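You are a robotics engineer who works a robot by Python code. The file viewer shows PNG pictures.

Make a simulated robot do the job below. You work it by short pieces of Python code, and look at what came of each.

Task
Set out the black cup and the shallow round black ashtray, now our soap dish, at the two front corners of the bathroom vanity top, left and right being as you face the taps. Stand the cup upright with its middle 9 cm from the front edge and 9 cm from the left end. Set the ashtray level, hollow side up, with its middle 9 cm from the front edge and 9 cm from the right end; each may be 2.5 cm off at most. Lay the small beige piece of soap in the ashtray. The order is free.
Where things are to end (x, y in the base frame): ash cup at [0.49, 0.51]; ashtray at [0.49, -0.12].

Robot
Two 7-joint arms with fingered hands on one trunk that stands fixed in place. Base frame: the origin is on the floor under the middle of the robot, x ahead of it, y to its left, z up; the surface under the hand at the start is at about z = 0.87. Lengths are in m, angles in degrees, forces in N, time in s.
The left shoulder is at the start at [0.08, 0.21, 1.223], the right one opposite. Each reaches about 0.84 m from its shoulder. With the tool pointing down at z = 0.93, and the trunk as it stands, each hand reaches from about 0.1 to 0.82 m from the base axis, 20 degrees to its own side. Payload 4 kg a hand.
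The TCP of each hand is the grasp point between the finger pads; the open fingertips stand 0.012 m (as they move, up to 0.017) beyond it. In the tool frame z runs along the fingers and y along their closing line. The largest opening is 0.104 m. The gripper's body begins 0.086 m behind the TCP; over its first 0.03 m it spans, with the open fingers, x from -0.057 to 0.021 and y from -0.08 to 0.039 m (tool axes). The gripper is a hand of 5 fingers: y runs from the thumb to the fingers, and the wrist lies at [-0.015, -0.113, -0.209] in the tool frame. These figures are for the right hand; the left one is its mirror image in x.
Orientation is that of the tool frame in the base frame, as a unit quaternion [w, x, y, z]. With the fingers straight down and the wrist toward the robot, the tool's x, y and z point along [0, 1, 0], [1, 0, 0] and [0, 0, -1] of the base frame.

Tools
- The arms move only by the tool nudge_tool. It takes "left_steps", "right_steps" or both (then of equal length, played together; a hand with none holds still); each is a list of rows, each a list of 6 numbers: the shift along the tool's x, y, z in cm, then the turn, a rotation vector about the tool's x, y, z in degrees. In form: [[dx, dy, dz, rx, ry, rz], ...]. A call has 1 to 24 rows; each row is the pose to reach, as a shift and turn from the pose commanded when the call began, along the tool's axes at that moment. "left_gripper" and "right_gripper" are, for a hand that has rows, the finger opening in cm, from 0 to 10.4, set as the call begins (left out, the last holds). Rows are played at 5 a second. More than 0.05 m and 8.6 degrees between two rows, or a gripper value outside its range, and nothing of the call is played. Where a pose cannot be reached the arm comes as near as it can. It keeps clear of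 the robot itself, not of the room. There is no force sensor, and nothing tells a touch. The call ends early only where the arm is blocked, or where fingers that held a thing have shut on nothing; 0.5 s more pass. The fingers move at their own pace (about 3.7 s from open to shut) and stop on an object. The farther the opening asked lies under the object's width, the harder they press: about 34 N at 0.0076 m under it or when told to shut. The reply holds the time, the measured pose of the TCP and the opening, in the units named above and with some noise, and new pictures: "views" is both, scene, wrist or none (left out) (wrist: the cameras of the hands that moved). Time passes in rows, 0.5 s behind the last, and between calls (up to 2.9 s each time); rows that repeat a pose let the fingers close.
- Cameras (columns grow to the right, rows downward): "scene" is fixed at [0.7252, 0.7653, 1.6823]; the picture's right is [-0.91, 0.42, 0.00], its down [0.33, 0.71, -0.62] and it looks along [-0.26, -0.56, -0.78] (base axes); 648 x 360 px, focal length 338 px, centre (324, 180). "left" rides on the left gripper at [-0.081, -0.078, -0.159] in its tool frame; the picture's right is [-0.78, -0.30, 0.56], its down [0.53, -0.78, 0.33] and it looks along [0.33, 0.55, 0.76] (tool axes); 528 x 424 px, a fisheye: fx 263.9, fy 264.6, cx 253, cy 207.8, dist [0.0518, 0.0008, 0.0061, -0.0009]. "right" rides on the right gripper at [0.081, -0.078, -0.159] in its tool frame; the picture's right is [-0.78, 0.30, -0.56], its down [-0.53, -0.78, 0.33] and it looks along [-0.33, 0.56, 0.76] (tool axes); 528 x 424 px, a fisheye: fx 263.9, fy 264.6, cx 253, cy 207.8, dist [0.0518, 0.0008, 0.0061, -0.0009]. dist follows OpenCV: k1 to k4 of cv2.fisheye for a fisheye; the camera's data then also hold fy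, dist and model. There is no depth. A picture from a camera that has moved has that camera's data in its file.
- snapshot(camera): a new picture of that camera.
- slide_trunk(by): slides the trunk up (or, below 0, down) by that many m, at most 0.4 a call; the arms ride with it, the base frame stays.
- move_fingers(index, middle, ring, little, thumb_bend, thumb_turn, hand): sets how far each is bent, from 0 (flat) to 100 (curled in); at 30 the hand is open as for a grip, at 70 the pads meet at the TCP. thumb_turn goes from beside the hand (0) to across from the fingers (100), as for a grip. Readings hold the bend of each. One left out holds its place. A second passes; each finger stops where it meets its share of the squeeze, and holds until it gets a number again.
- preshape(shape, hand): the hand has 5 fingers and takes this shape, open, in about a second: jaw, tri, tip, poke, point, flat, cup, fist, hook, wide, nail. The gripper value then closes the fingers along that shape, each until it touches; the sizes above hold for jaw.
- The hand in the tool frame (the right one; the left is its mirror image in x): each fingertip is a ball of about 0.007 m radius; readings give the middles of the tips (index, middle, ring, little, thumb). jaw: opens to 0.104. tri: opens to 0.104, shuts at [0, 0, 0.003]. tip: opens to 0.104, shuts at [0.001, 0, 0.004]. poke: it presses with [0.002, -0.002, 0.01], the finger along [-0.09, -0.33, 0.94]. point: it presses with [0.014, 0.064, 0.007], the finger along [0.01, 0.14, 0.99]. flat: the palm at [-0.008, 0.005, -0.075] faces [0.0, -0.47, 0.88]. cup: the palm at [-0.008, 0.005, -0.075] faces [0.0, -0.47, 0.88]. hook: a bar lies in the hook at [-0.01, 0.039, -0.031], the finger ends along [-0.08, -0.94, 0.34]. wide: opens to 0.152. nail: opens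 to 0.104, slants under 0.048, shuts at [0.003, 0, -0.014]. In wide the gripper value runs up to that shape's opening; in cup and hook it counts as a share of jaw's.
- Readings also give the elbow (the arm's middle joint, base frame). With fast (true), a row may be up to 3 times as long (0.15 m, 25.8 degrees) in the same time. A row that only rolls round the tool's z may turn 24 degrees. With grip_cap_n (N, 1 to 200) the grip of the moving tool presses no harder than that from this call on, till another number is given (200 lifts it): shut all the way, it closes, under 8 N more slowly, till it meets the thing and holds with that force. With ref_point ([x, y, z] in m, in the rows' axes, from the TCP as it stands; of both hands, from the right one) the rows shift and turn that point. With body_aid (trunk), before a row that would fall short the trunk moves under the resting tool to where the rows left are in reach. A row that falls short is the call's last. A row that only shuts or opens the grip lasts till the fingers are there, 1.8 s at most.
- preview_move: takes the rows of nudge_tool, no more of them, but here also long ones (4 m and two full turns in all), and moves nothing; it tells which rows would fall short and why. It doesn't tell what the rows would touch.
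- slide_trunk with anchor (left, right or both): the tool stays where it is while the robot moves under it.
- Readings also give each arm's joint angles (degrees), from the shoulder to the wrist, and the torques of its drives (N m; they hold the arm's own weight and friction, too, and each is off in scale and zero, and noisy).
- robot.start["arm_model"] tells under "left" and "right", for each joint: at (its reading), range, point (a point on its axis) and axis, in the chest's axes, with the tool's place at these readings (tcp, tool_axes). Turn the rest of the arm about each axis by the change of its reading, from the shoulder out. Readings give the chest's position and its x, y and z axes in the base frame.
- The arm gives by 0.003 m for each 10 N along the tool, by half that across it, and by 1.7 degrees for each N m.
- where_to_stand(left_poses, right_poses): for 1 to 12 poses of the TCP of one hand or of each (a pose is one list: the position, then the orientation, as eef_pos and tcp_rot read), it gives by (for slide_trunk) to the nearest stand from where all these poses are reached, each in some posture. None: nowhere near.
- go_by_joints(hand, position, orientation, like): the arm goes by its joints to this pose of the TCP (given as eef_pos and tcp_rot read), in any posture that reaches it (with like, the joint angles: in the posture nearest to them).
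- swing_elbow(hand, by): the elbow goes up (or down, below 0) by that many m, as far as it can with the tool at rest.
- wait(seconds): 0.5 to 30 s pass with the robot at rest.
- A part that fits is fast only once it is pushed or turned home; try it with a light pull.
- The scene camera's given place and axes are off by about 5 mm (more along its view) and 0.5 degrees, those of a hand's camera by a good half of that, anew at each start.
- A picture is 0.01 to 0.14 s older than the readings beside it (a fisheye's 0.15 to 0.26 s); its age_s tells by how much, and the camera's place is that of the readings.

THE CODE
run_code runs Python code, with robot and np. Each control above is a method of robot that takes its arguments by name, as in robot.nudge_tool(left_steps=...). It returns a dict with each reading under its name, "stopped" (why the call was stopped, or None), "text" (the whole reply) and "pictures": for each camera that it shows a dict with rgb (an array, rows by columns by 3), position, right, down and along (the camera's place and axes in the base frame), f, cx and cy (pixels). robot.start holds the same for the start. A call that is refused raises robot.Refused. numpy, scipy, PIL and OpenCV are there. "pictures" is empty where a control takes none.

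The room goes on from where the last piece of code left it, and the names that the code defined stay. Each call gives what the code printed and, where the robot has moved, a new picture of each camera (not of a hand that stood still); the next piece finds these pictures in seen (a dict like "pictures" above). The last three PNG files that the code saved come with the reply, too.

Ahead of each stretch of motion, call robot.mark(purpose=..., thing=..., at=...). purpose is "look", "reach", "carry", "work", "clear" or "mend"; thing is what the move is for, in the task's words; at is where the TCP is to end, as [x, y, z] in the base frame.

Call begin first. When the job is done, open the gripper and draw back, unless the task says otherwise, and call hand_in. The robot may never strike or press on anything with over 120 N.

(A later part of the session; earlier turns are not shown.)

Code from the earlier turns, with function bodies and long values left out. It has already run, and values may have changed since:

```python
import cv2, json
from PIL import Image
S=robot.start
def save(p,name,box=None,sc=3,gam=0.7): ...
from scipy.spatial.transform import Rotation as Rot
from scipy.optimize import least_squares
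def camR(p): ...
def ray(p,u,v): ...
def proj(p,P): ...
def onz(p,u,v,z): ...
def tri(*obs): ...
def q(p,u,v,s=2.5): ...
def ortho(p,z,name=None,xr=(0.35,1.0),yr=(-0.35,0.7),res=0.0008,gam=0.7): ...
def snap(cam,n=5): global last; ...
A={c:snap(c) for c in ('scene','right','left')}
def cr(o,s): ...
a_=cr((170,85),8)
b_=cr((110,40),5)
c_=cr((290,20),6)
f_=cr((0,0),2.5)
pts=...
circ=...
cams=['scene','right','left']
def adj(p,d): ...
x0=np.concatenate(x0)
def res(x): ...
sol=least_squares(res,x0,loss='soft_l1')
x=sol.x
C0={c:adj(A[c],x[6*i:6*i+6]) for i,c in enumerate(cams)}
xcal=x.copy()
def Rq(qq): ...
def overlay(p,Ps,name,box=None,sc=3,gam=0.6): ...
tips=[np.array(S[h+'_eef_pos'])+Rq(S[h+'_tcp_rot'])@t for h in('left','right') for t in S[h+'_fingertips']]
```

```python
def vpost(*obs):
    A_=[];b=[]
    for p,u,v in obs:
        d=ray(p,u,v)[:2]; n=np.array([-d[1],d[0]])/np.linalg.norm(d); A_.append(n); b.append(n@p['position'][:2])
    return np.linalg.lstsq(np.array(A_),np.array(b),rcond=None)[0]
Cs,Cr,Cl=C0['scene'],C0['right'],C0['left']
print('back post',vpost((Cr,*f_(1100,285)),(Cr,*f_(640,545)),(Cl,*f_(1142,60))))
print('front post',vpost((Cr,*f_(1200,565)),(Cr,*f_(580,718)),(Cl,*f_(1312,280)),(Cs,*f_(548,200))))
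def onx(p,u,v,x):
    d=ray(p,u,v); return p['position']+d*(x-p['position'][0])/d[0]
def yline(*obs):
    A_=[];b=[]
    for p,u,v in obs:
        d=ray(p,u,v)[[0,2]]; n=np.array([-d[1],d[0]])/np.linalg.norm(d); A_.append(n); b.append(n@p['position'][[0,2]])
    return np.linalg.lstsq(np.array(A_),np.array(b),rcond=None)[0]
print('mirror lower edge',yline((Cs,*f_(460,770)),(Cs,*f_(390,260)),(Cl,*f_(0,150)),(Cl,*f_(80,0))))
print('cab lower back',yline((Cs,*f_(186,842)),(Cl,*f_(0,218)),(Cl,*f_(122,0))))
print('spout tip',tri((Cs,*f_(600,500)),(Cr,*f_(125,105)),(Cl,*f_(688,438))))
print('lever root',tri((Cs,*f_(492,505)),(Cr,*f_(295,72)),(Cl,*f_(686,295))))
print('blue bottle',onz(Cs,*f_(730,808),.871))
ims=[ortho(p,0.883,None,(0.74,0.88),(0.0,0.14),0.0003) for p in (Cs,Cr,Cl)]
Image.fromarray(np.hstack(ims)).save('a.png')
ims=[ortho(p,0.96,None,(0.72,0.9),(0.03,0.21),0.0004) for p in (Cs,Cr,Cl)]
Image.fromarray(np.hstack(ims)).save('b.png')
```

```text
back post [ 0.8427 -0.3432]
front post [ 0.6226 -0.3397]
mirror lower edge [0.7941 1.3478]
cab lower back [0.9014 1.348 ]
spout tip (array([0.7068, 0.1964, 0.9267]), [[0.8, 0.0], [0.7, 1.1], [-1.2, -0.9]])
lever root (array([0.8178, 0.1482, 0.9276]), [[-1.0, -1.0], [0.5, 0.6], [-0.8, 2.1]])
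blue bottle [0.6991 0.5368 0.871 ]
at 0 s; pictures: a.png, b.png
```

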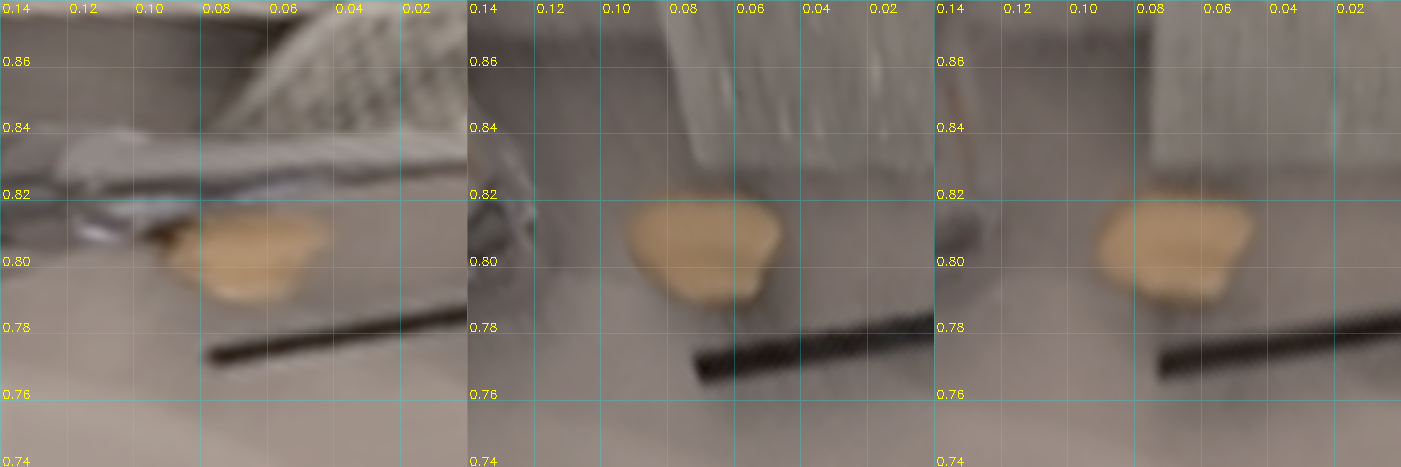

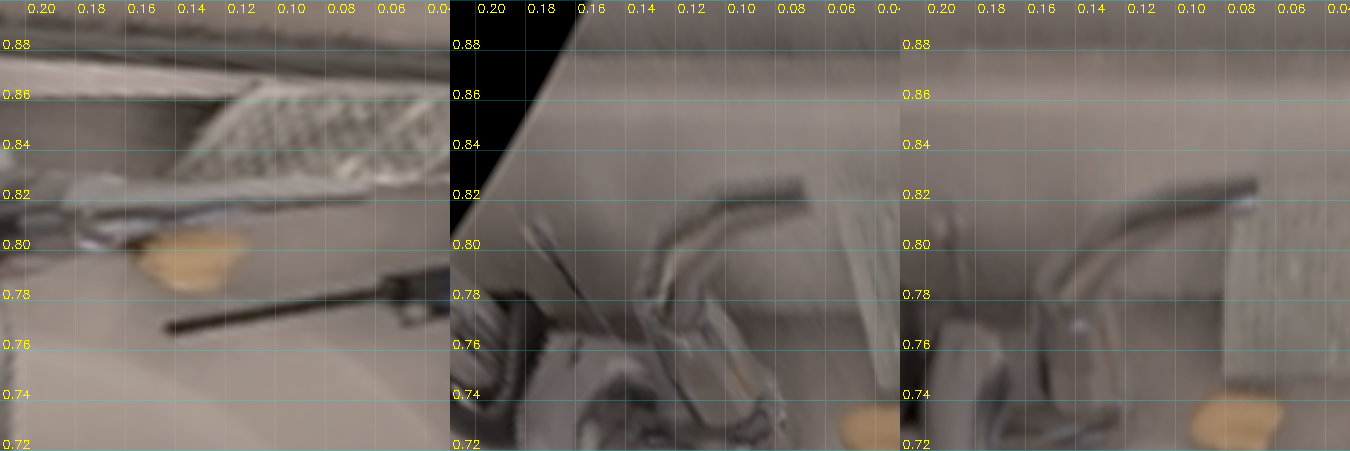

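```python
from scipy.spatial.transform import Slerp
from scipy.ndimage import gaussian_filter1d
R0=np.array([[0,1,0],[1,0,0],[0,0,-1.]])
def Rz(a): return Rot.from_euler('z',a,degrees=True).as_matrix()
def Rx(a): return Rot.from_euler('x',a,degrees=True).as_matrix()
def Ry(a): return Rot.from_euler('y',a,degrees=True).as_matrix()
def quat(R): x,y,z,w=Rot.from_matrix(R).as_quat(); return [w,x,y,z]
cmd={h:(np.array(S[h+'_eef_pos']),Rq(S[h+'_tcp_rot'])) for h in ('left','right')}
cmd={h:(cmd[h][0],R0.copy()) for h in cmd}
st=S
# hand camera mount corrections, kept in the camera's own frame
mount={}
for c in ('left','right'):
    Ra=camR(A[c]); mount[c]=(np.linalg.inv(Ra)@(C0[c]['position']-A[c]['position']),np.linalg.inv(Ra)@camR(C0[c]))
def fix(p,c):
    if c=='scene': return adj(p,xcal[:6])
    p=dict(p); R=camR(p); p['position']=p['position']+R@mount[c][0]; p['right'],p['down'],p['along']=(R@mount[c][1]).T; return p
def look(c,n=4): return fix(snap(c,n),c)
def path(start,wps,n=None,step=0.035,rstep=6.0,blend=0.012,ease=(0.22,0.3)):
    W=[start]+list(wps); P=np.array([w[0] for w in W],float); Rs=Rot.from_matrix([w[1] for w in W])
    L=[max(np.linalg.norm(P[i+1]-P[i])/step,np.degrees((Rs[i].inv()*Rs[i+1]).magnitude())/rstep,1e-3)*(W[i+1][2] if len(W[i+1])>2 else 1) for i in range(len(W)-1)]
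    s=np.r_[0,np.cumsum(L)]; u=np.linspace(0,s[-1],1000)
    Pd=np.c_[[np.interp(u,s,P[:,k]) for k in range(3)]].T
    sg=blend/step/s[-1]*1000
    ext=np.r_[2*Pd[0]-Pd[:0:-1],Pd,2*Pd[-1]-Pd[-2::-1]]
    Pd=gaussian_filter1d(ext,min(sg,200),axis=0)[999:1999]
    t=np.linspace(0,1,1000); v=np.minimum(1,np.minimum((t+.03)/(ease[0]+.03),(1-t+.01)/(ease[1]+.01)))
    if n is None: n=int(np.ceil(s[-1]/v.mean()))
    f=np.cumsum(v); f=(f-f[0])/(f[-1]-f[0]); uu=np.interp(np.arange(1,n+1)/n,t,f)*s[-1]
    sl=Slerp(s,Rs)
    return [(np.array([np.interp(a,u,Pd[:,k]) for k in range(3)]),sl(min(a,s[-1])).as_matrix()) for a in uu]
def rows(h,poses):
    p0,Rc=cmd[h]
    return [np.r_[100*Rc.T@(np.array(w[0])-p0),np.degrees(Rot.from_matrix(Rc.T@w[1]).as_rotvec())].round(3).tolist() for w in poses]
def show(r,hs=('left','right')):
    global st; st=r
    print('t',r['clock'],'stopped',r['stopped'],'chest',r['chest position'])
    for h in hs:
        print(h,r[h+'_eef_pos'],'cmd',cmd[h][0],'rot err',np.degrees(Rot.from_matrix(Rq(r[h+'_tcp_rot'])@cmd[h][1].T).as_rotvec()).round(1),'w',r[h+'_grip_width'],'bend',r[h+'_bend'])
        print('   q',r[h+'_joint angles'],'elbow',r[h+'_elbow'],'tq',r[h+'_joint torques'])
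def go(left=None,right=None,**kw):
    a={};hs=[]
    for h,ps in (('left',left),('right',right)):
        if ps is not None: a[h+'_steps']=rows(h,ps); hs.append(h)
    r=robot.nudge_tool(**a,**kw)
    for h,ps in (('left',left),('right',right)):
        if ps is not None: cmd[h]=(np.array(ps[-1][0]),ps[-1][1])
    show(r,hs); print(r['text'].split('clock')[0][:600])
    return r
def prev(left=None,right=None):
    a={h+'_steps':rows(h,ps) for h,ps in (('left',left),('right',right)) if ps is not None}
    r=robot.preview_move(**a); print(r['text']); return r
AM=S['arm_model']
def fk(h,qd,chest=None):
    m=AM[h]; T=np.eye(4); pts=[]
    for i in range(7):
        pt=np.array(m['point'][i]); ax=np.array(m['axis'][i]); ax/=np.linalg.norm(ax)
        pts.append(T[:3,:3]@pt+T[:3,3])
        R=Rot.from_rotvec(ax*np.radians(qd[i]-m['at'][i])).as_matrix(); M=np.eye(4); M[:3,:3]=R; M[:3,3]=pt-R@pt; T=T@M
    c=np.array(st['chest position'] if chest is None else chest); Rc=np.array(st['chest axes']).T
    return c+Rc@(T[:3,:3]@m['tcp']+T[:3,3]),Rc@T[:3,:3]@np.array(m['tool_axes']).T,[c+Rc@p for p in pts]
def ik(h,p,R,q0,chest=None):
    lo,hi=np.array(AM[h]['range']).T; q0=np.clip(q0,lo+.5,hi-.5)
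    def f(qq):
        a,b,_=fk(h,qq,chest); return np.r_[(a-p)*1000,np.degrees(Rot.from_matrix(b@R.T).as_rotvec())*3,(qq-q0)*0.01]
    s=least_squares(f,q0,bounds=(lo,hi)); return s.x,np.linalg.norm(s.fun[:6])
CUP=np.array([0.627,-0.144]); ASH=np.array([0.732,-0.140]); ZT=0.871
RLc=Rz(-30)@R0; RRa=Rz(-35)@R0
gL=np.r_[CUP,0.944]-RLc[:,0]*0.006
pl=path(cmd['left'],[(gL+[-0.015,0.03,0.095],RLc),(gL+[0,0,0.06],RLc)],n=17,ease=(0.4,0.3))
pr=path(cmd['right'],[([0.46,-0.36,1.06],RRa)],n=10); pr+= [pr[-1]]*(len(pl)-len(pr))
prev(pl,pr)
ql=np.array(S['left_joint angles']); qr=np.array(S['right_joint angles'])
for a,b in zip(pl,pr):
    ql,e=ik('left',*a,ql); qr,e2=ik('right',*b,qr)
    print(a[0],b[0],round(e,1),round(e2,1),fk('left',ql)[2][3],fk('right',qr)[2][3],ql[5].round(),qr[5].round(),np.linalg.norm(a[0]+a[1]@[-.081,-.078,-.159]-b[0]-b[1]@[.081,-.078,-.159]).round(3))
```

```text
every row is in reach
left fingertips at the last pose, as now bent (base frame): [[0.67, -0.183, 1.002], [0.68, -0.168, 1.001], [0.689, -0.154, 1.005], [0.694, -0.14, 1.024], [0.572, -0.119, 1.003]]
right fingertips at the last pose, as now bent (base frame): [[0.509, -0.389, 1.057], [0.5, -0.404, 1.056], [0.49, -0.418, 1.06], [0.48, -0.429, 1.079], [0.41, -0.327, 1.058]]
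[0.503  0.1824 1.1106] [ 0.5234 -0.1658  1.0681] 0.0 0.0 [0.2893 0.0491 1.0789] [ 0.2749 -0.1122  1.0167] -113.0 -111.0 0.191
[0.506  0.1739 1.1086] [ 0.5171 -0.1851  1.0673] 0.0 0.0 [0.2859 0.046  1.0774] [ 0.275  -0.1177  1.0143] -113.0 -112.0 0.198
[0.5105 0.1612 1.1055] [ 0.5084 -0.2117  1.0662] 0.0 0.0 [0.281  0.0418 1.0753] [ 0.2757 -0.1255  1.0116] -112.0 -113.0 0.207
[0.5164 0.1442 1.1015] [ 0.4997 -0.2384  1.0651] 0.0 0.0 [0.2749 0.0367 1.073 ] [ 0.2769 -0.1336  1.0096] -110.0 -113.0 0.213
[0.5239 0.123  1.0965] [ 0.4909 -0.2652  1.064 ] 0.0 0.0 [0.268  0.0311 1.0708] [ 0.2786 -0.1421  1.0083] -108.0 -113.0 0.217
[0.5328 0.0977 1.0905] [ 0.4822 -0.2919  1.0629] 0.0 0.0 [0.2609 0.0253 1.069 ] [ 0.2806 -0.1509  1.0076] -106.0 -113.0 0.218
[0.5432 0.0681 1.0835] [ 0.4735 -0.3187  1.0617] 0.0 0.0 [0.2544 0.0196 1.0684] [ 0.2831 -0.1601  1.0075] -103.0 -113.0 0.216
[0.554  0.0373 1.0761] [ 0.4662 -0.3411  1.0608] 0.0 0.0 [0.2496 0.0146 1.0694] [ 0.2854 -0.1681  1.0079] -100.0 -112.0 0.211
[0.5648 0.0065 1.0688] [ 0.4617 -0.3549  1.0602] 0.0 0.0 [0.2471 0.0103 1.072 ] [ 0.2868 -0.1732  1.0084] -96.0 -112.0 0.199
[ 0.5757 -0.0243  1.0615] [ 0.46 -0.36  1.06] 0.0 0.0 [0.2466 0.0066 1.0765] [ 0.2874 -0.1751  1.0086] -93.0 -112.0 0.179
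[ 0.5865 -0.0552  1.0542] [ 0.46 -0.36  1.06] 0.0 0.0 [0.2483 0.0035 1.0829] [ 0.2874 -0.1751  1.0086] -89.0 -112.0 0.156
[ 0.5973 -0.086   1.0469] [ 0.46 -0.36  1.06] 0.0 0.0 [0.2522 0.0011 1.0916] [ 0.2874 -0.1751  1.0086] -85.0 -112.0 0.135
[ 0.6069 -0.1126  1.0393] [ 0.46 -0.36  1.06] 0.0 0.0 [ 0.2574 -0.0001  1.1006] [ 0.2874 -0.1751  1.0086] -81.0 -112.0 0.12
[ 0.6142 -0.1295  1.0266] [ 0.46 -0.36  1.06] 0.0 0.0 [0.2602 0.0004 1.1039] [ 0.2874 -0.1751  1.0086] -77.0 -112.0 0.114
[ 0.6194 -0.1401  1.0147] [ 0.46 -0.36  1.06] 0.0 0.0 [0.2621 0.0015 1.105 ] [ 0.2874 -0.1751  1.0086] -74.0 -112.0 0.113
[ 0.6227 -0.1466  1.007 ] [ 0.46 -0.36  1.06] 0.0 0.0 [0.2637 0.0023 1.1061] [ 0.2874 -0.1751  1.0086] -72.0 -112.0 0.114
[ 0.624  -0.1492  1.004 ] [ 0.46 -0.36  1.06] 0.0 0.0 [0.2644 0.0026 1.1066] [ 0.2874 -0.1751  1.0086] -71.0 -112.0 0.115
at 0 s; pictures: scene
```

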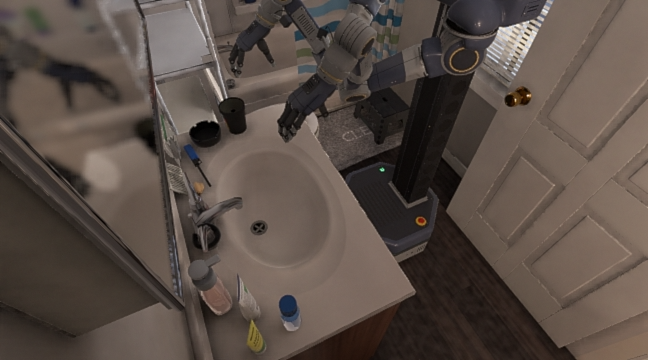

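```python
pr=path(cmd['right'],[([0.46,-0.375,1.06],RRa)],n=12); pr+= [pr[-1]]*(len(pl)-len(pr))
robot.mark(purpose='reach',thing='black cup',at=gL.tolist())
r=go(pl,pr)
def ring(c,z,r,n=36): return [[c[0]+r*np.cos(a),c[1]+r*np.sin(a),z] for a in np.linspace(0,2*np.pi,n,endpoint=False)]
L1=look('left'); S1=look('scene'); R1=look('right')
M=ring(CUP,.9714,.0411)+ring(CUP,.872,.031)+ring(ASH,.906,.0503)
overlay(L1,M,'a.png',(150,120,450,400),3.5)
overlay(R1,M,'b.png',(0,0,250,250),3.5)
```

```text
t 4.5 stopped None chest [0.0037, -0.0018, 1.2213]
left [0.6237, -0.1478, 1.0033] cmd [ 0.624  -0.1492  1.004 ] rot err [-0.1 -0.1  0. ] w 0.1036 bend [30.0, 30.0, 30.0, 30.0, 30.0, 97.0]
   q [-48.5, 71.4, 43.4, 47.3, -34.3, -70.6, -13.5] elbow [0.2549, -0.0078, 1.1137] tq [0.21, 18.74, -1.06, 5.34, 0.3, 0.72, -0.24]
right [0.4585, -0.3747, 1.061] cmd [ 0.46  -0.375  1.06 ] rot err [-0.2  0.3  0. ] w 0.1036 bend [30.0, 30.0, 30.0, 30.0, 30.0, 97.0]
   q [-4.1, 48.6, 31.4, 112.7, -31.0, -112.6, -14.6] elbow [0.2903, -0.1838, 1.0099] tq [-1.57, 9.57, -2.28, 2.22, 0.5, 0.83, 0.02]
at 4 s; pictures: scene, right, left, a.png, b.png
```

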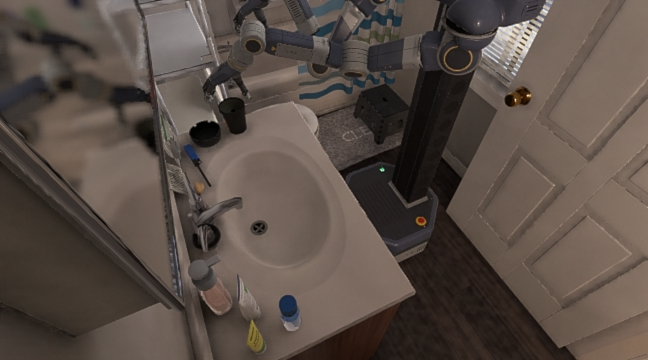

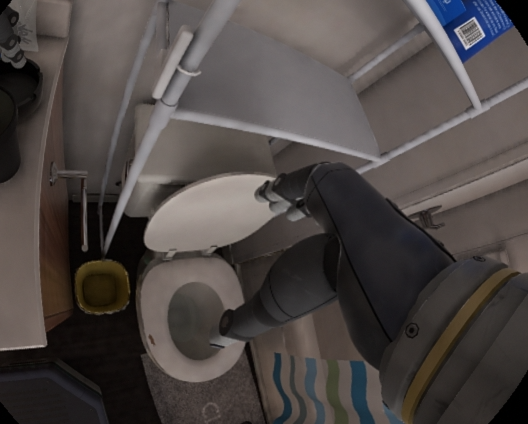

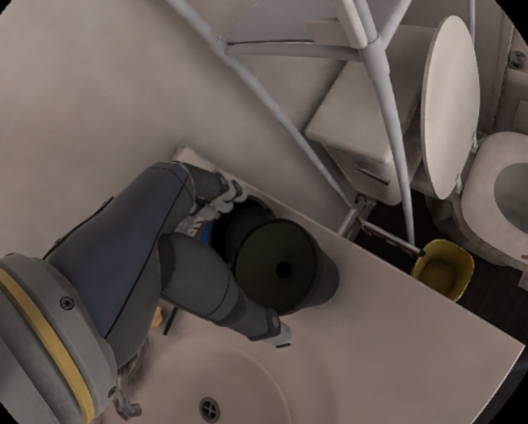

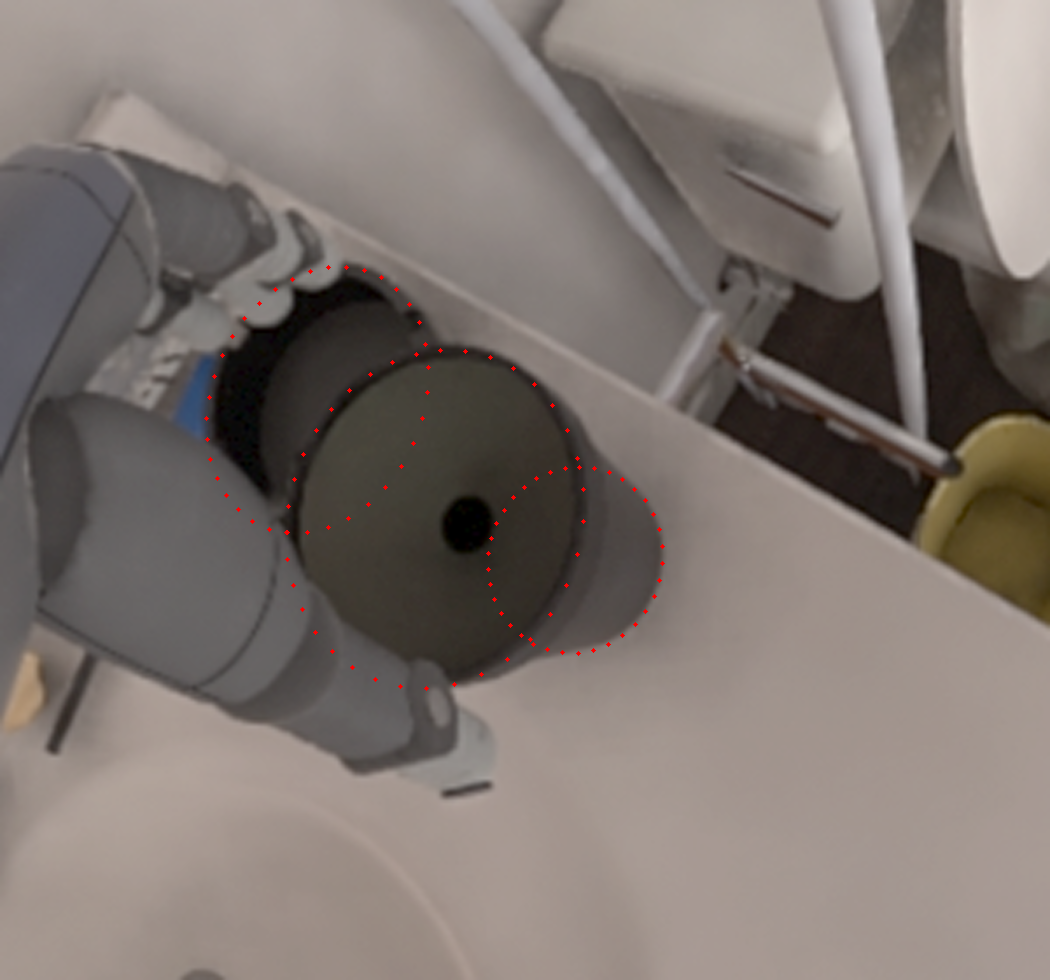

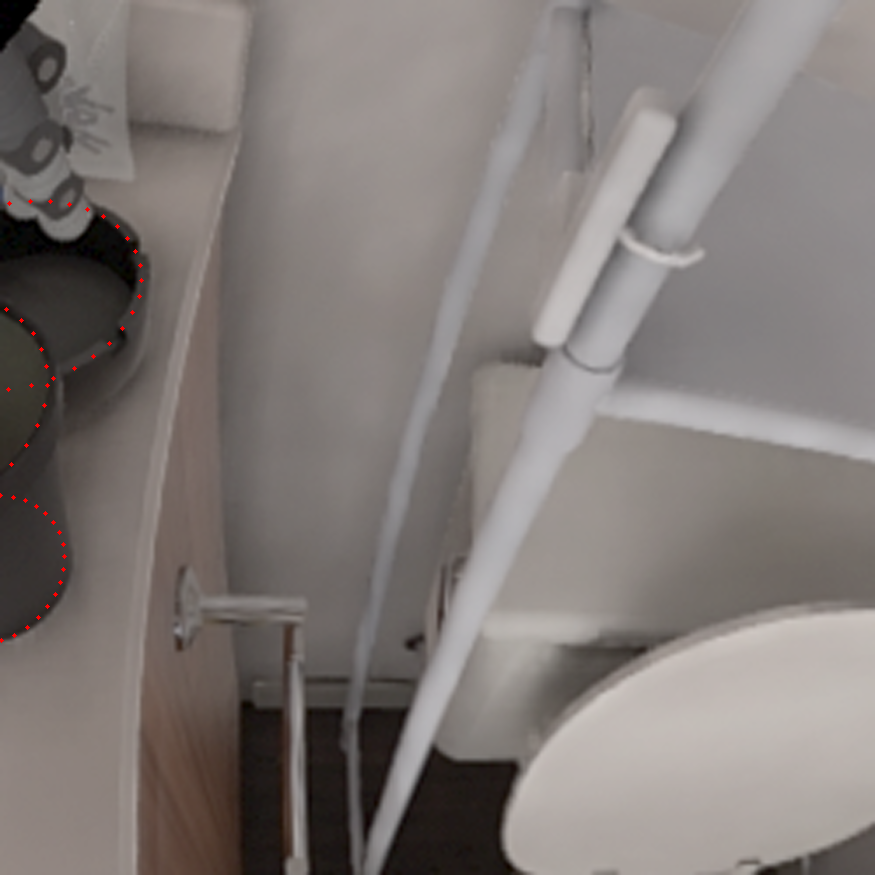

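```python
gL=gL+[0,-0.001,0]
r=go(left=path(cmd['left'],[(gL,RLc)],n=5))
r=go(left=[cmd['left']],left_gripper=6.0,grip_cap_n=18)
print(r['left_fingertips'])
L2=look('left'); S2=look('scene')
overlay(L2,M,'a.png',(120,100,450,400),3)
save(S2,'b.png',(170,50,290,160),7,0.55)
```

```text
t 5.8 stopped None chest [0.0037, -0.0019, 1.2216]
left [0.6231, -0.1496, 0.9451] cmd [ 0.624  -0.1502  0.944 ] rot err [-0.1 -0.1  0. ] w 0.1036 bend [30.0, 30.0, 30.0, 30.0, 30.0, 97.0]
   q [-49.0, 66.1, 45.7, 45.8, -33.2, -63.8, -13.7] elbow [0.245, 0.0002, 1.0877] tq [0.56, 17.69, -0.97, 5.66, 0.28, 0.68, -0.29]

t 7.1 stopped None chest [0.0036, -0.0018, 1.2215]
left [0.623, -0.1492, 0.9453] cmd [ 0.624  -0.1502  0.944 ] rot err [-0.1 -0.1  0. ] w 0.0766 bend [35.0, 41.0, 41.0, 43.0, 43.0, 99.0]
   q [-49.0, 66.1, 45.7, 45.8, -33.2, -63.8, -13.7] elbow [0.245, 0.0002, 1.0877] tq [0.62, 17.99, -1.12, 5.21, 0.2, 0.75, -0.2]

[[-0.0063, 0.0512, 0.0049], [0.0111, 0.0434, 0.0044], [0.0278, 0.0455, -0.0005], [0.0426, 0.0439, -0.0125], [-0.0006, -0.0408, 0.0039]]
at 7 s; pictures: scene, left, a.png, b.png
```

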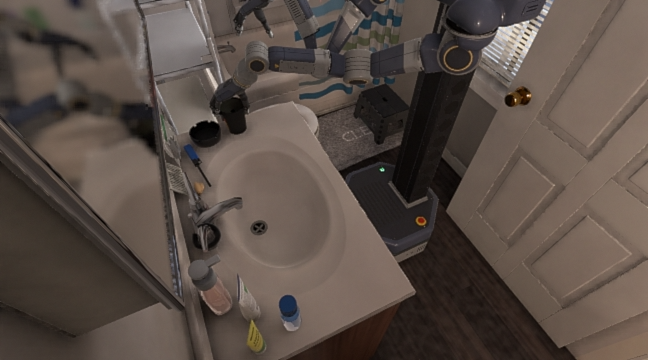

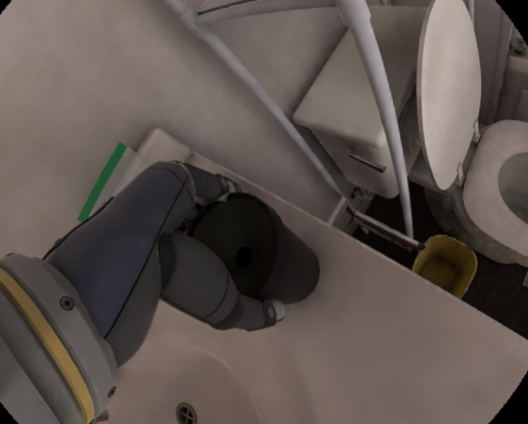

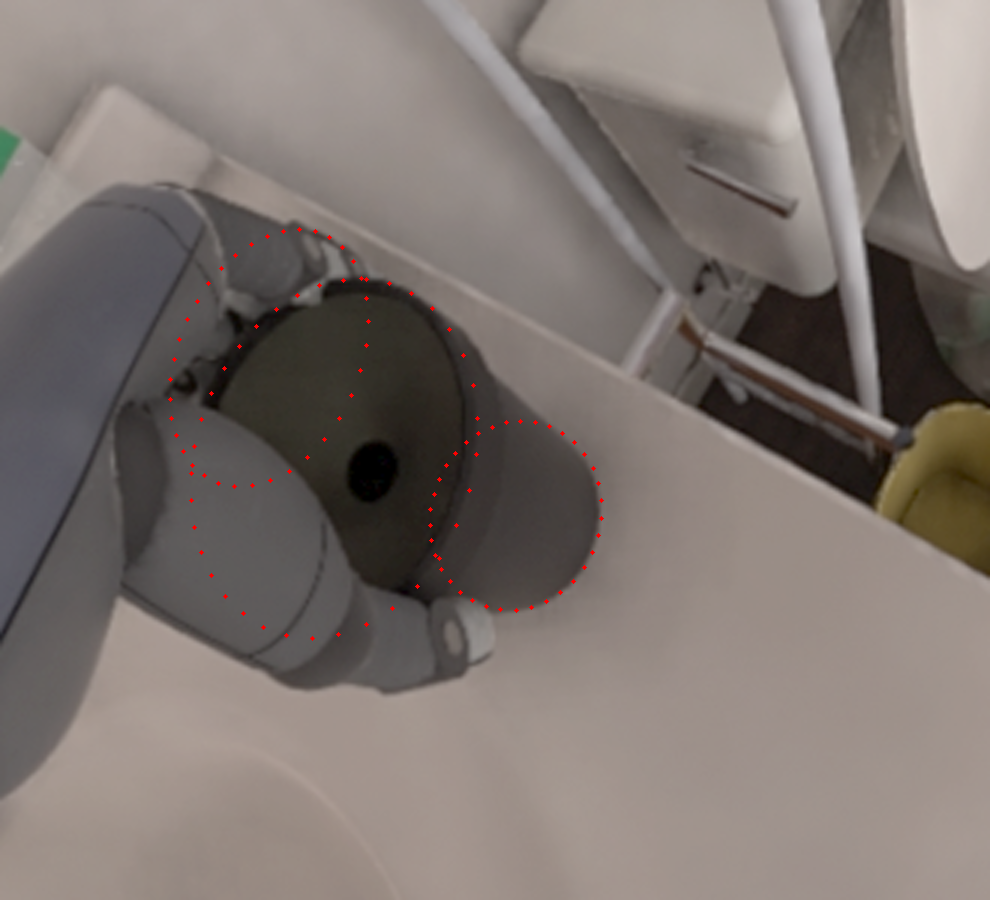

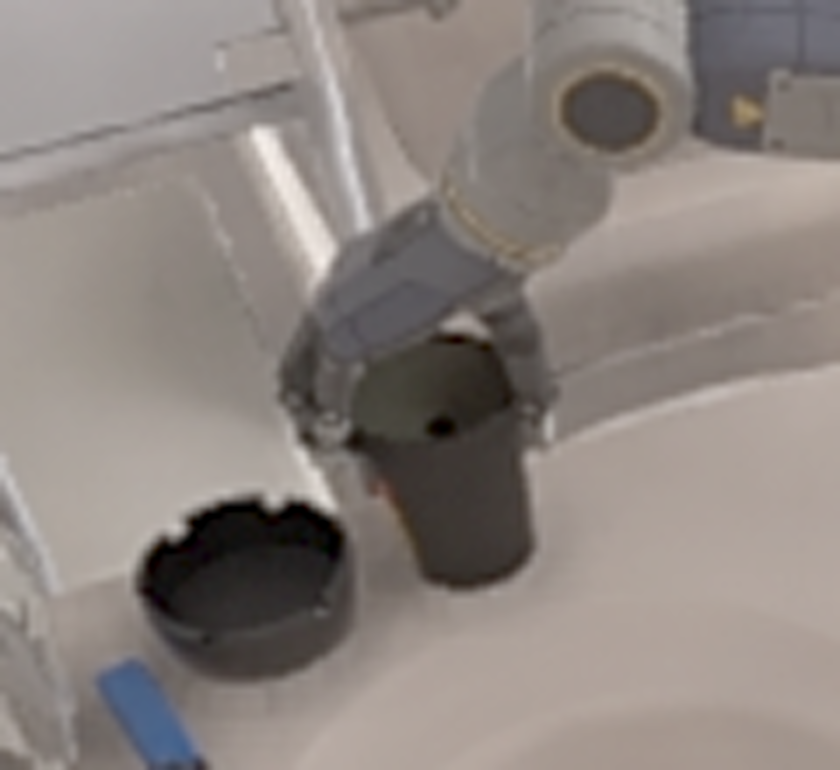

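```python
CUPT=np.array([0.49,0.507]); RLp=Rz(10)@R0
off=RLc.T@(np.r_[CUP,ZT]-np.array(r['left_eef_pos'])); print(off)
pL=np.r_[CUPT,ZT]-RLp@off
pl=path(cmd['left'],[(gL+[0,0.003,0.04],RLc,1.2),(gL+[-0.015,0.06,0.055],Rz(-26)@R0),(pL+[0.012,-0.05,0.05],Rz(8)@R0),(pL+[0,0,0.025],RLp)],n=24,ease=(0.22,0.2))
print(max(np.linalg.norm(a[0]-b[0]) for a,b in zip(pl,pl[1:])))
t=prev(pl)
if 'every row is in reach' in t['text']:
    robot.mark(purpose='carry',thing='black cup',at=pL.tolist())
    r=go(pl); print(r['left_fingertips'])
    L3=look('left'); S3=look('scene')
    c=np.array(r['left_eef_pos'])+RLp@off
    M=ring(c,c[2]+.1004,.0411)+ring(c,c[2]+.001,.031)
    overlay(L3,M+ring(CUPT,ZT,.005,8),'a.png',(120,100,450,400),3)
    overlay(S3,M,'b.png',(280,150,440,320),5)
```

```text
[0.0065 0.0009 0.0743]
0.036988586765430535
every row is in reach
left fingertips at the last pose, as now bent (base frame): [[0.541, 0.504, 0.966], [0.531, 0.52, 0.967], [0.529, 0.536, 0.971], [0.525, 0.551, 0.984], [0.449, 0.494, 0.968]]
t 13.0 stopped None chest [0.0031, 0.0003, 1.2238]
left [0.4889, 0.5001, 0.9713] cmd [0.4903 0.5004 0.9703] rot err [ 0.1 -0.1 -0. ] w 0.0744 bend [34.0, 41.0, 41.0, 42.0, 46.0, 99.0]
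   q [6.6, 59.5, 63.1, 86.3, -20.8, -94.7, -61.1] elbow [0.334, 0.2218, 1.0618] tq [0.22, 14.25, -2.53, 4.42, 0.89, 0.4, -0.19]

[[-0.0062, 0.0524, 0.0045], [0.011, 0.0447, 0.0034], [0.0278, 0.0455, -0.0005], [0.0435, 0.0447, -0.0134], [-0.0016, -0.0401, 0.0023]]
at 13 s; pictures: scene, left, a.png, b.png
```

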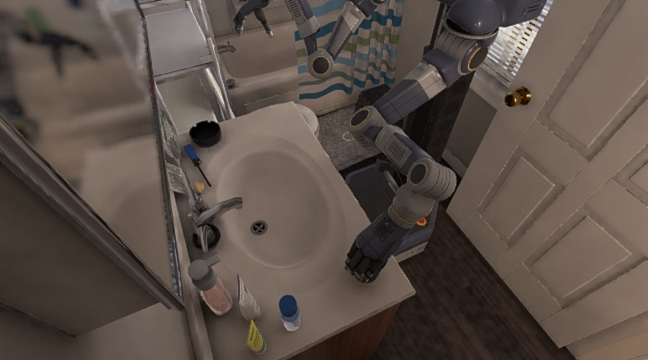

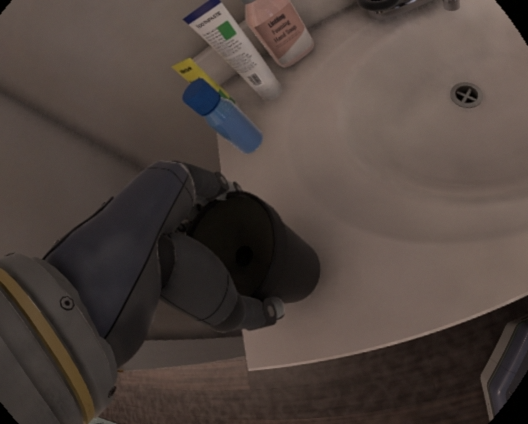

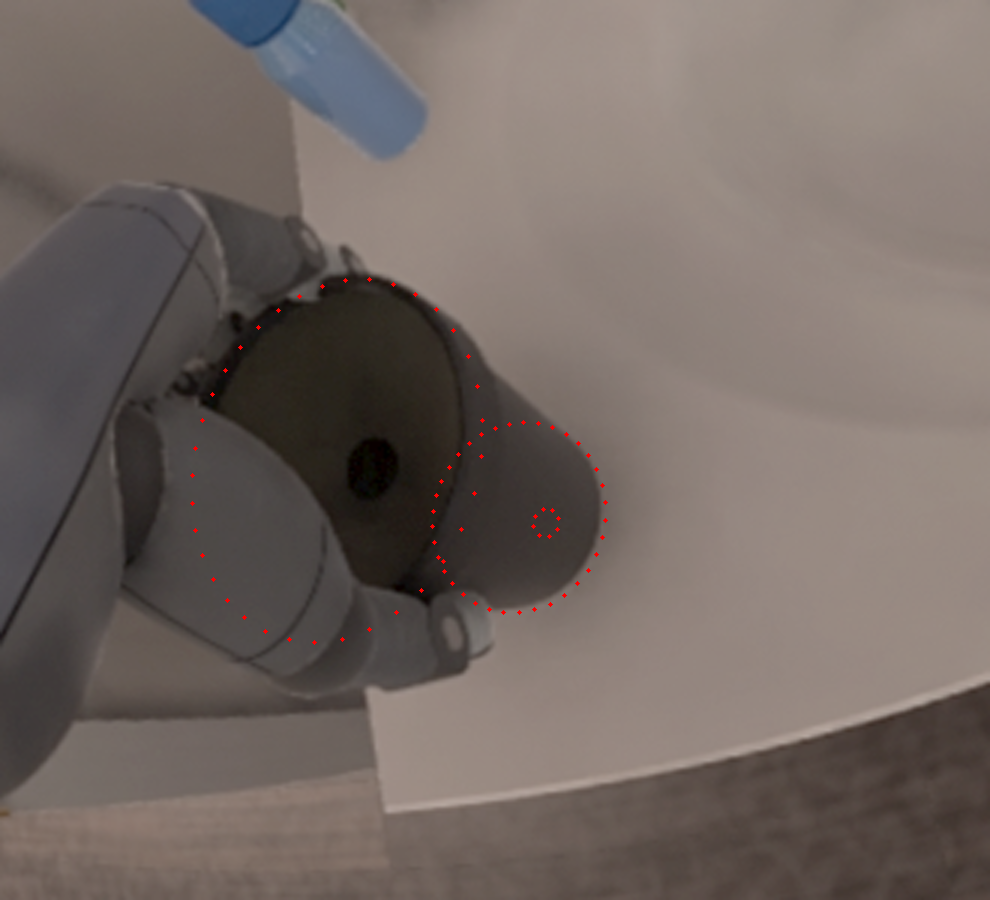

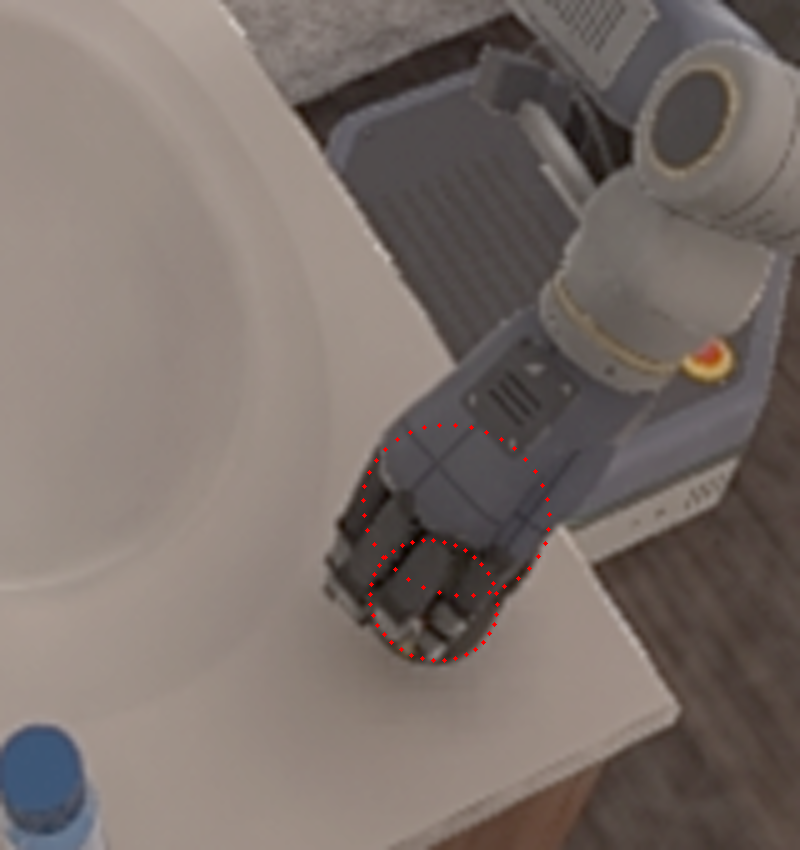

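```python
print('corner',onz(L3,*cr((120,100),3)(385,811),ZT))
pL[2]=0.943
r=go(left=path(cmd['left'],[(pL,RLp)],n=4,ease=(0.1,0.6)))
L4=look('left',2)
up=pL+[-0.03,0,0.11]
robot.mark(purpose='clear',thing='black cup',at=up.tolist())
r=go(left=[cmd['left']],left_gripper=10.4)
if r['left_grip_width']>0.1:
    r=go(left=path(cmd['left'],[(pL+[0,0,0.06],RLp),(up,RLp)],n=7))
L5=look('left'); S5=look('scene')
M=ring(CUPT,ZT+.1004,.0411)+ring(CUPT,ZT+.001,.031)
overlay(L5,M,'a.png',(120,100,450,400),3)
overlay(S5,M+ring(ASH,.906,.0503),'b.png',(160,90,440,320),4)
```

```text
corner [0.3997 0.5938 0.871 ]
t 14.0 stopped None chest [0.0028, 0.0001, 1.2238]
left [0.4911, 0.4996, 0.9444] cmd [0.4903 0.5004 0.943 ] rot err [ 0.2 -0.1 -0. ] w 0.0743 bend [34.0, 41.0, 41.0, 42.0, 46.0, 99.0]
   q [5.9, 56.4, 64.8, 85.3, -18.4, -91.4, -61.4] elbow [0.3255, 0.22, 1.0524] tq [-0.02, 12.83, -1.62, 3.66, 0.75, 0.39, -0.2]

t 15.7 stopped None chest [0.0028, 0.0002, 1.2238]
left [0.4891, 0.5, 0.9433] cmd [0.4903 0.5004 0.943 ] rot err [ 0.1 -0.1  0.1] w 0.1037 bend [30.0, 30.0, 30.0, 30.0, 29.0, 97.0]
   q [5.8, 56.3, 64.8, 85.3, -18.4, -91.3, -61.4] elbow [0.3259, 0.2196, 1.0503] tq [0.33, 13.95, -2.38, 4.08, 0.85, 0.39, -0.22]

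t 17.6 stopped None chest [0.004, 0.0012, 1.2232]
left [0.4589, 0.5016, 1.0535] cmd [0.4603 0.5004 1.053 ] rot err [ 0.1 -0.1 -0. ] w 0.0994 bend [31.0, 30.0, 30.0, 30.0, 32.0, 97.0]
   q [10.3, 68.6, 57.1, 91.5, -27.3, -108.0, -62.1] elbow [0.3544, 0.2419, 1.1035] tq [0.17, 15.02, -2.65, 3.16, 0.71, 0.24, -0.19]
at 18 s; pictures: scene, left, a.png, b.png
```

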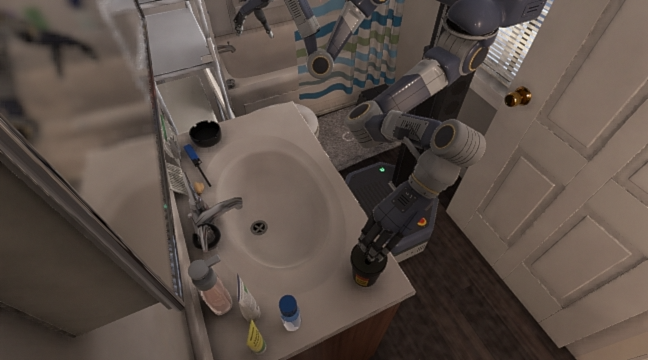

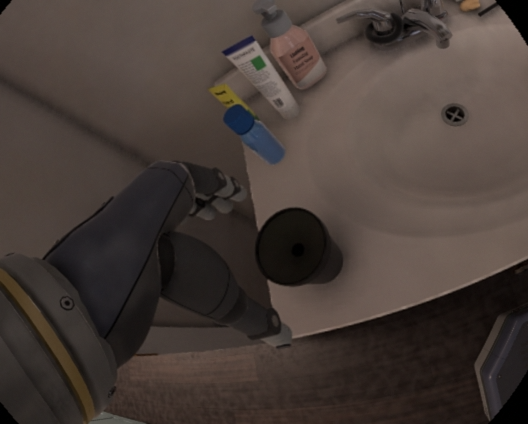

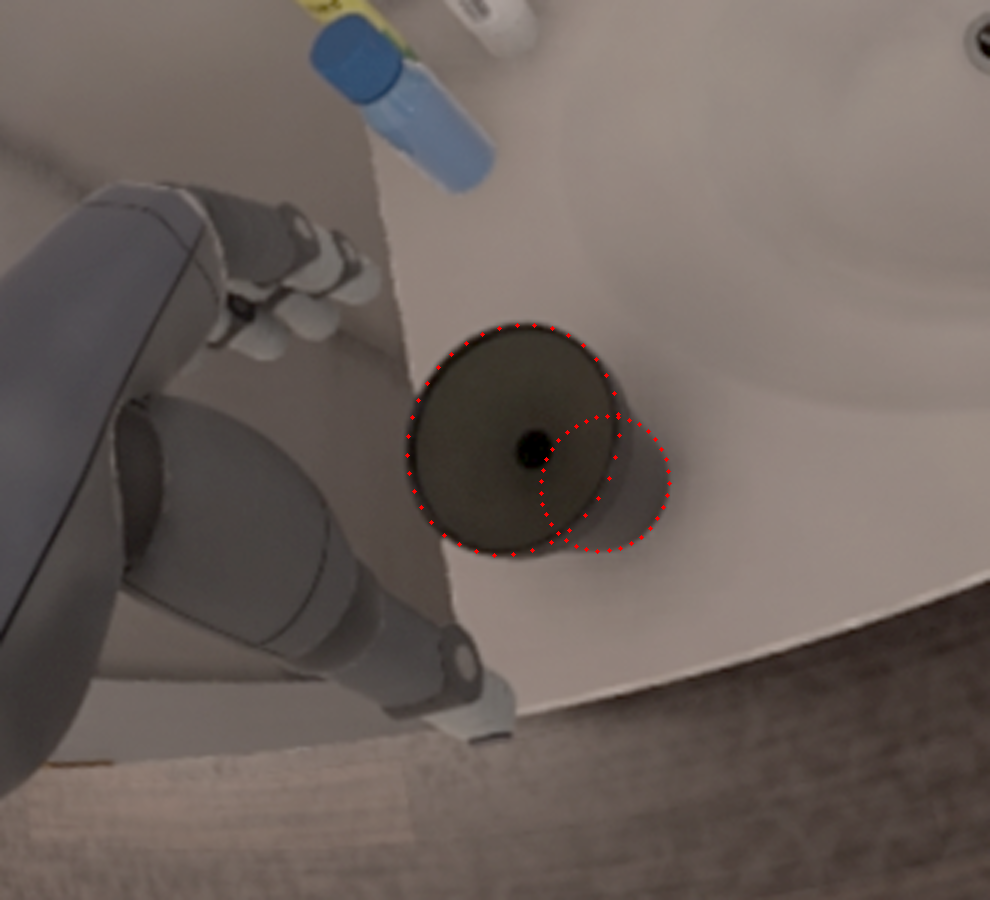

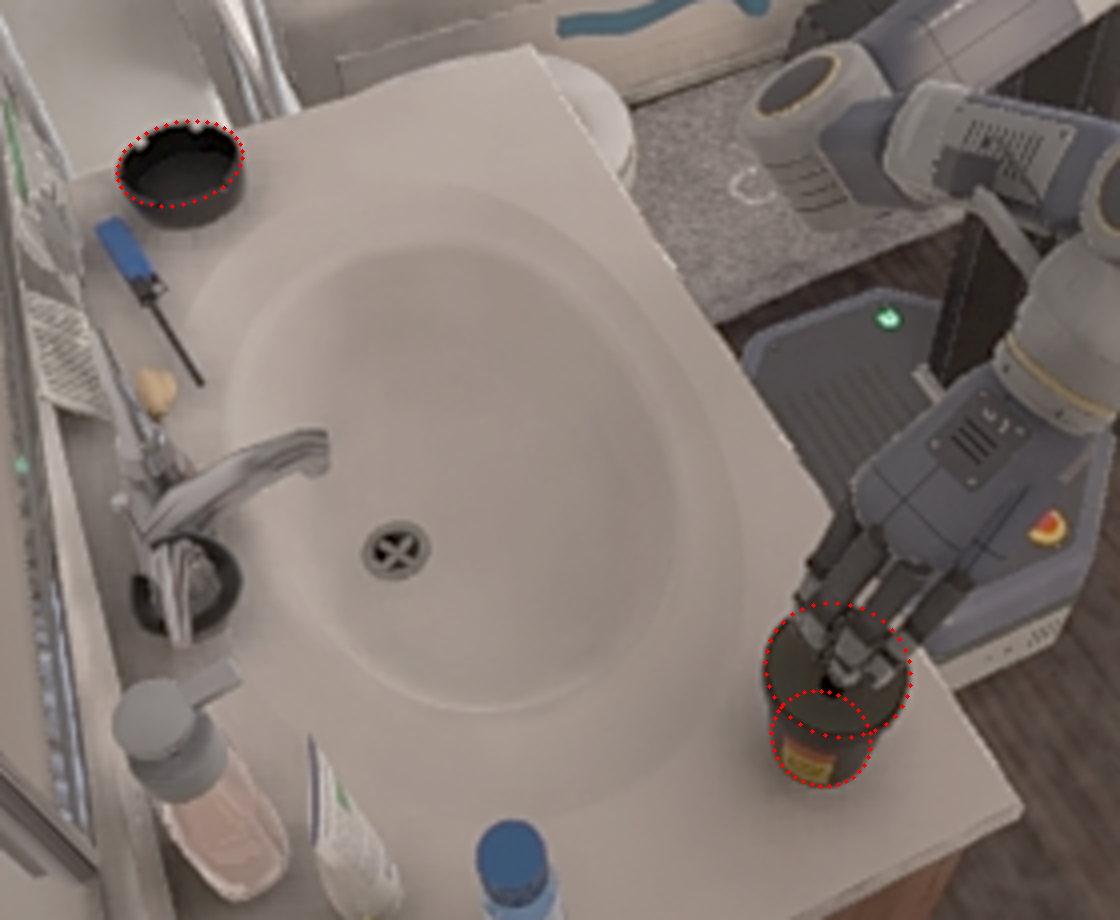

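```python
post=vpost((Cr,*f_(1200,565)),(R1,165,105),(R1,210,30),(L1,385,100),(L2,377,80)); print(post)
gR=np.r_[ASH,0.890]+RRa[:,0]*0.006
pr=path(cmd['right'],[([0.475,-0.22,1.035],RRa),([0.58,-0.145,1.0],RRa),(gR+[-0.015,0,0.075],RRa),(gR+[0,0,0.05],RRa)],blend=0.02)
print(len(pr))
t=prev(right=pr+[(gR,RRa)])
hb=np.array([[x,y,0] for x in np.linspace(-.058,.024,9) for y in (-.092,.094)])
print([round(np.min(np.linalg.norm((p+hb@R.T)[:,:2]-post,axis=1)),3) for p,R in pr])
qr=np.array(st['right_joint angles'])
for b in pr+[(gR,RRa)]: qr,e=ik('right',*b,qr)
print(qr,e,fk('right',qr)[2][3])
# soap poses: reach check
SOAP=np.array([0.805,0.069,0.882])
for yaw in (0,-30,-45,-60,-75,-90):
  for tilt in (20,30,40):
    R=Rz(yaw)@Rx(tilt)@R0
    qq,e=ik('right',SOAP,R,qr)
    w=robot.where_to_stand(right_poses=[SOAP.tolist()+quat(R)])
    print(yaw,tilt,qq.round(),round(e,1),fk('right',qq)[2][3],w['text'][:120])
```

```text
[ 0.6255 -0.3421]
18
every row is in reach
right fingertips at the last pose, as now bent (base frame): [[0.784, -0.165, 0.887], [0.776, -0.179, 0.886], [0.766, -0.193, 0.89], [0.756, -0.204, 0.909], [0.685, -0.102, 0.888]]
[np.float64(0.095), np.float64(0.085), np.float64(0.073), np.float64(0.068), np.float64(0.077), np.float64(0.091), np.float64(0.091), np.float64(0.082), np.float64(0.08), np.float64(0.089), np.float64(0.099), np.float64(0.114), np.float64(0.135), np.float64(0.155), np.float64(0.17), np.float64(0.179), np.float64(0.185), np.float64(0.187)]
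[-16.4665  67.0874  18.5417  22.2195 -45.268  -63.0866  51.8646] 0.0008919670563260721 [ 0.3367 -0.1265  1.0891]
0 20 [-19.  74.  36.   2. -30. -26.  23.] 44.9 [ 0.3447 -0.1064  1.1228] by: None
0 30 [-17.  72.  44.   2. -20. -24.  11.] 42.2 [ 0.3461 -0.1141  1.1188] by: None
0 40 [-15.  71.  54.   2. -10. -23.  -2.] 42.2 [ 0.3464 -0.1211  1.1137] by: None
-30 20 [-24.  73.  18.   2. -49. -33.  79.] 43.9 [ 0.3364 -0.0899  1.1194] by: None
-30 30 [-22.  72.  19.   2. -47. -27.  82.] 30.5 [ 0.3366 -0.0963  1.113 ] by: None
-30 40 [-21.  70.  21.   2. -45. -19.  84.] 19.8 [ 0.3356 -0.1031  1.1044] by: None
-45 20 [-26.  73.  14.   2. -54. -40.  98.] 53.5 [ 0.3324 -0.0816  1.1194] by: None
-45 30 [-25.  72.  12.   2. -54. -35. 106.] 38.0 [ 0.3315 -0.0858  1.1124] by: None
-45 40 [-25.  70.  10.   2. -57. -28. 116.] 24.8 [ 0.3297 -0.0909  1.1033] by: None
-60 20 [-28.  74.  12.   2. -56. -46. 113.] 67.9 [ 0.3291 -0.0745  1.1205] by: None
-60 30 [-28.  72.  10.   2. -58. -42. 121.] 52.3 [ 0.327  -0.0765  1.1131] by: None
-60 40 [-28.  70.   6.   2. -61. -38. 133.] 39.3 [ 0.3242 -0.0792  1.104 ] by: None
-75 20 [-29.  74.  13.   2. -56. -53. 125.] 85.3 [ 0.3269 -0.069   1.1226] by: None
-75 30 [-29.  73.   9.   2. -58. -49. 133.] 71.1 [ 0.3239 -0.0694  1.115 ] by: None
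-75 40 [-30.  71.   6.   2. -61. -46. 143.] 59.6 [ 0.3202 -0.0702  1.1061] by: None
-90 20 [-29.  75.  14.   2. -56. -58. 135.] 104.3 [ 0.3259 -0.0649  1.1258] by: None
-90 30 [-30.  73.  11.   2. -58. -56. 143.] 92.1 [ 0.322  -0.0638  1.1181] by: None
-90 40 [-31.  72.   7.   2. -61. -53. 152.] 82.8 [ 0.3178 -0.0633  1.1094] by: None
at 18 s; pictures: scene
```

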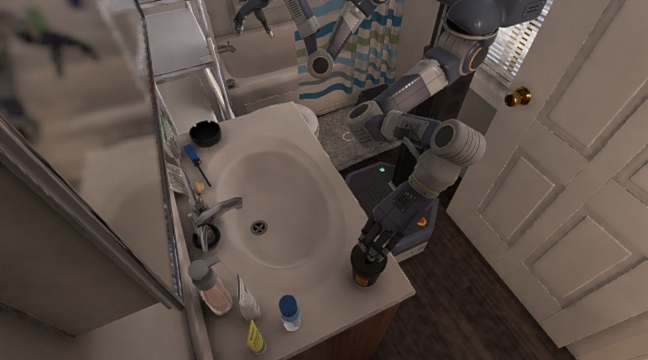

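```python
RLk=Rz(-15)@Ry(-35)@R0; pk=np.array([0.47,0.43,1.19])
pl=path(cmd['left'],[(pk,RLk)],n=len(pr))
print(ik('left',pk,RLk,np.array(st['left_joint angles'])))
t=prev(pl,pr)
if 'every row is in reach' in t['text']:
    robot.mark(purpose='reach',thing='black ashtray',at=gR.tolist())
    r=robot.preshape(shape='wide',hand='right'); print(r['right_fingertips'])
    r=go(pl,pr,right_gripper=13.0); print(r['right_fingertips'])
    R6=look('right'); S6=look('scene'); L6=look('left')
    M=ring(ASH,.906,.0503)+ring(ASH,.873,.044)
    overlay(R6,M,'a.png',(60,100,400,400),3)
    overlay(S6,M,'b.png',(160,40,300,200),5)
```

```text
(array([   5.0417,  112.3773,   92.756 ,  100.7922,  -45.015 , -115.    , -106.5935]), np.float64(0.006773695630317934))
every row is in reach
left fingertips at the last pose, as now bent (base frame): [[0.515, 0.412, 1.223], [0.521, 0.428, 1.221], [0.524, 0.445, 1.225], [0.515, 0.463, 1.239], [0.423, 0.443, 1.154]]
right fingertips at the last pose, as now bent (base frame): [[0.784, -0.165, 0.937], [0.776, -0.179, 0.936], [0.766, -0.193, 0.94], [0.756, -0.204, 0.959], [0.685, -0.102, 0.938]]
[[0.0053, 0.0815, -0.0131], [-0.0118, 0.0819, -0.0119], [-0.0282, 0.0818, -0.0146], [-0.0447, 0.0739, -0.0332], [-0.0002, -0.0842, -0.0151]]
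t 23.3 stopped None chest [0.0033, 0.0018, 1.2236]
left [0.4692, 0.43, 1.1912] cmd [0.47 0.43 1.19] rot err [-0.3 -0.1 -0.1] w 0.0994 bend [31.0, 30.0, 30.0, 30.0, 32.0, 97.0]
   q [5.6, 112.9, 92.7, 101.0, -45.6, -115.7, -106.8] elbow [0.3566, 0.2161, 1.3391] tq [0.44, 12.97, -2.42, -1.32, 1.17, -0.44, -0.22]
right [0.734, -0.1355, 0.9399] cmd [ 0.7354 -0.1351  0.94  ] rot err [0.2 0.1 0.2] w 0.128 bend [22.0, 23.0, 21.0, 14.0, 0.0, 100.0]
   q [-21.0, 69.4, 31.5, 31.0, -54.1, -68.3, 43.7] elbow [0.3325, -0.1024, 1.1027] tq [-2.01, 14.39, -1.97, 4.59, -0.16, 0.67, 0.01]

[[0.0058, 0.0725, -0.005], [-0.0111, 0.0723, -0.004], [-0.0281, 0.0735, -0.0081], [-0.0431, 0.0678, -0.0284], [0.0007, -0.0725, -0.0056]]
at 23 s; pictures: scene, right, left, a.png, b.png
```

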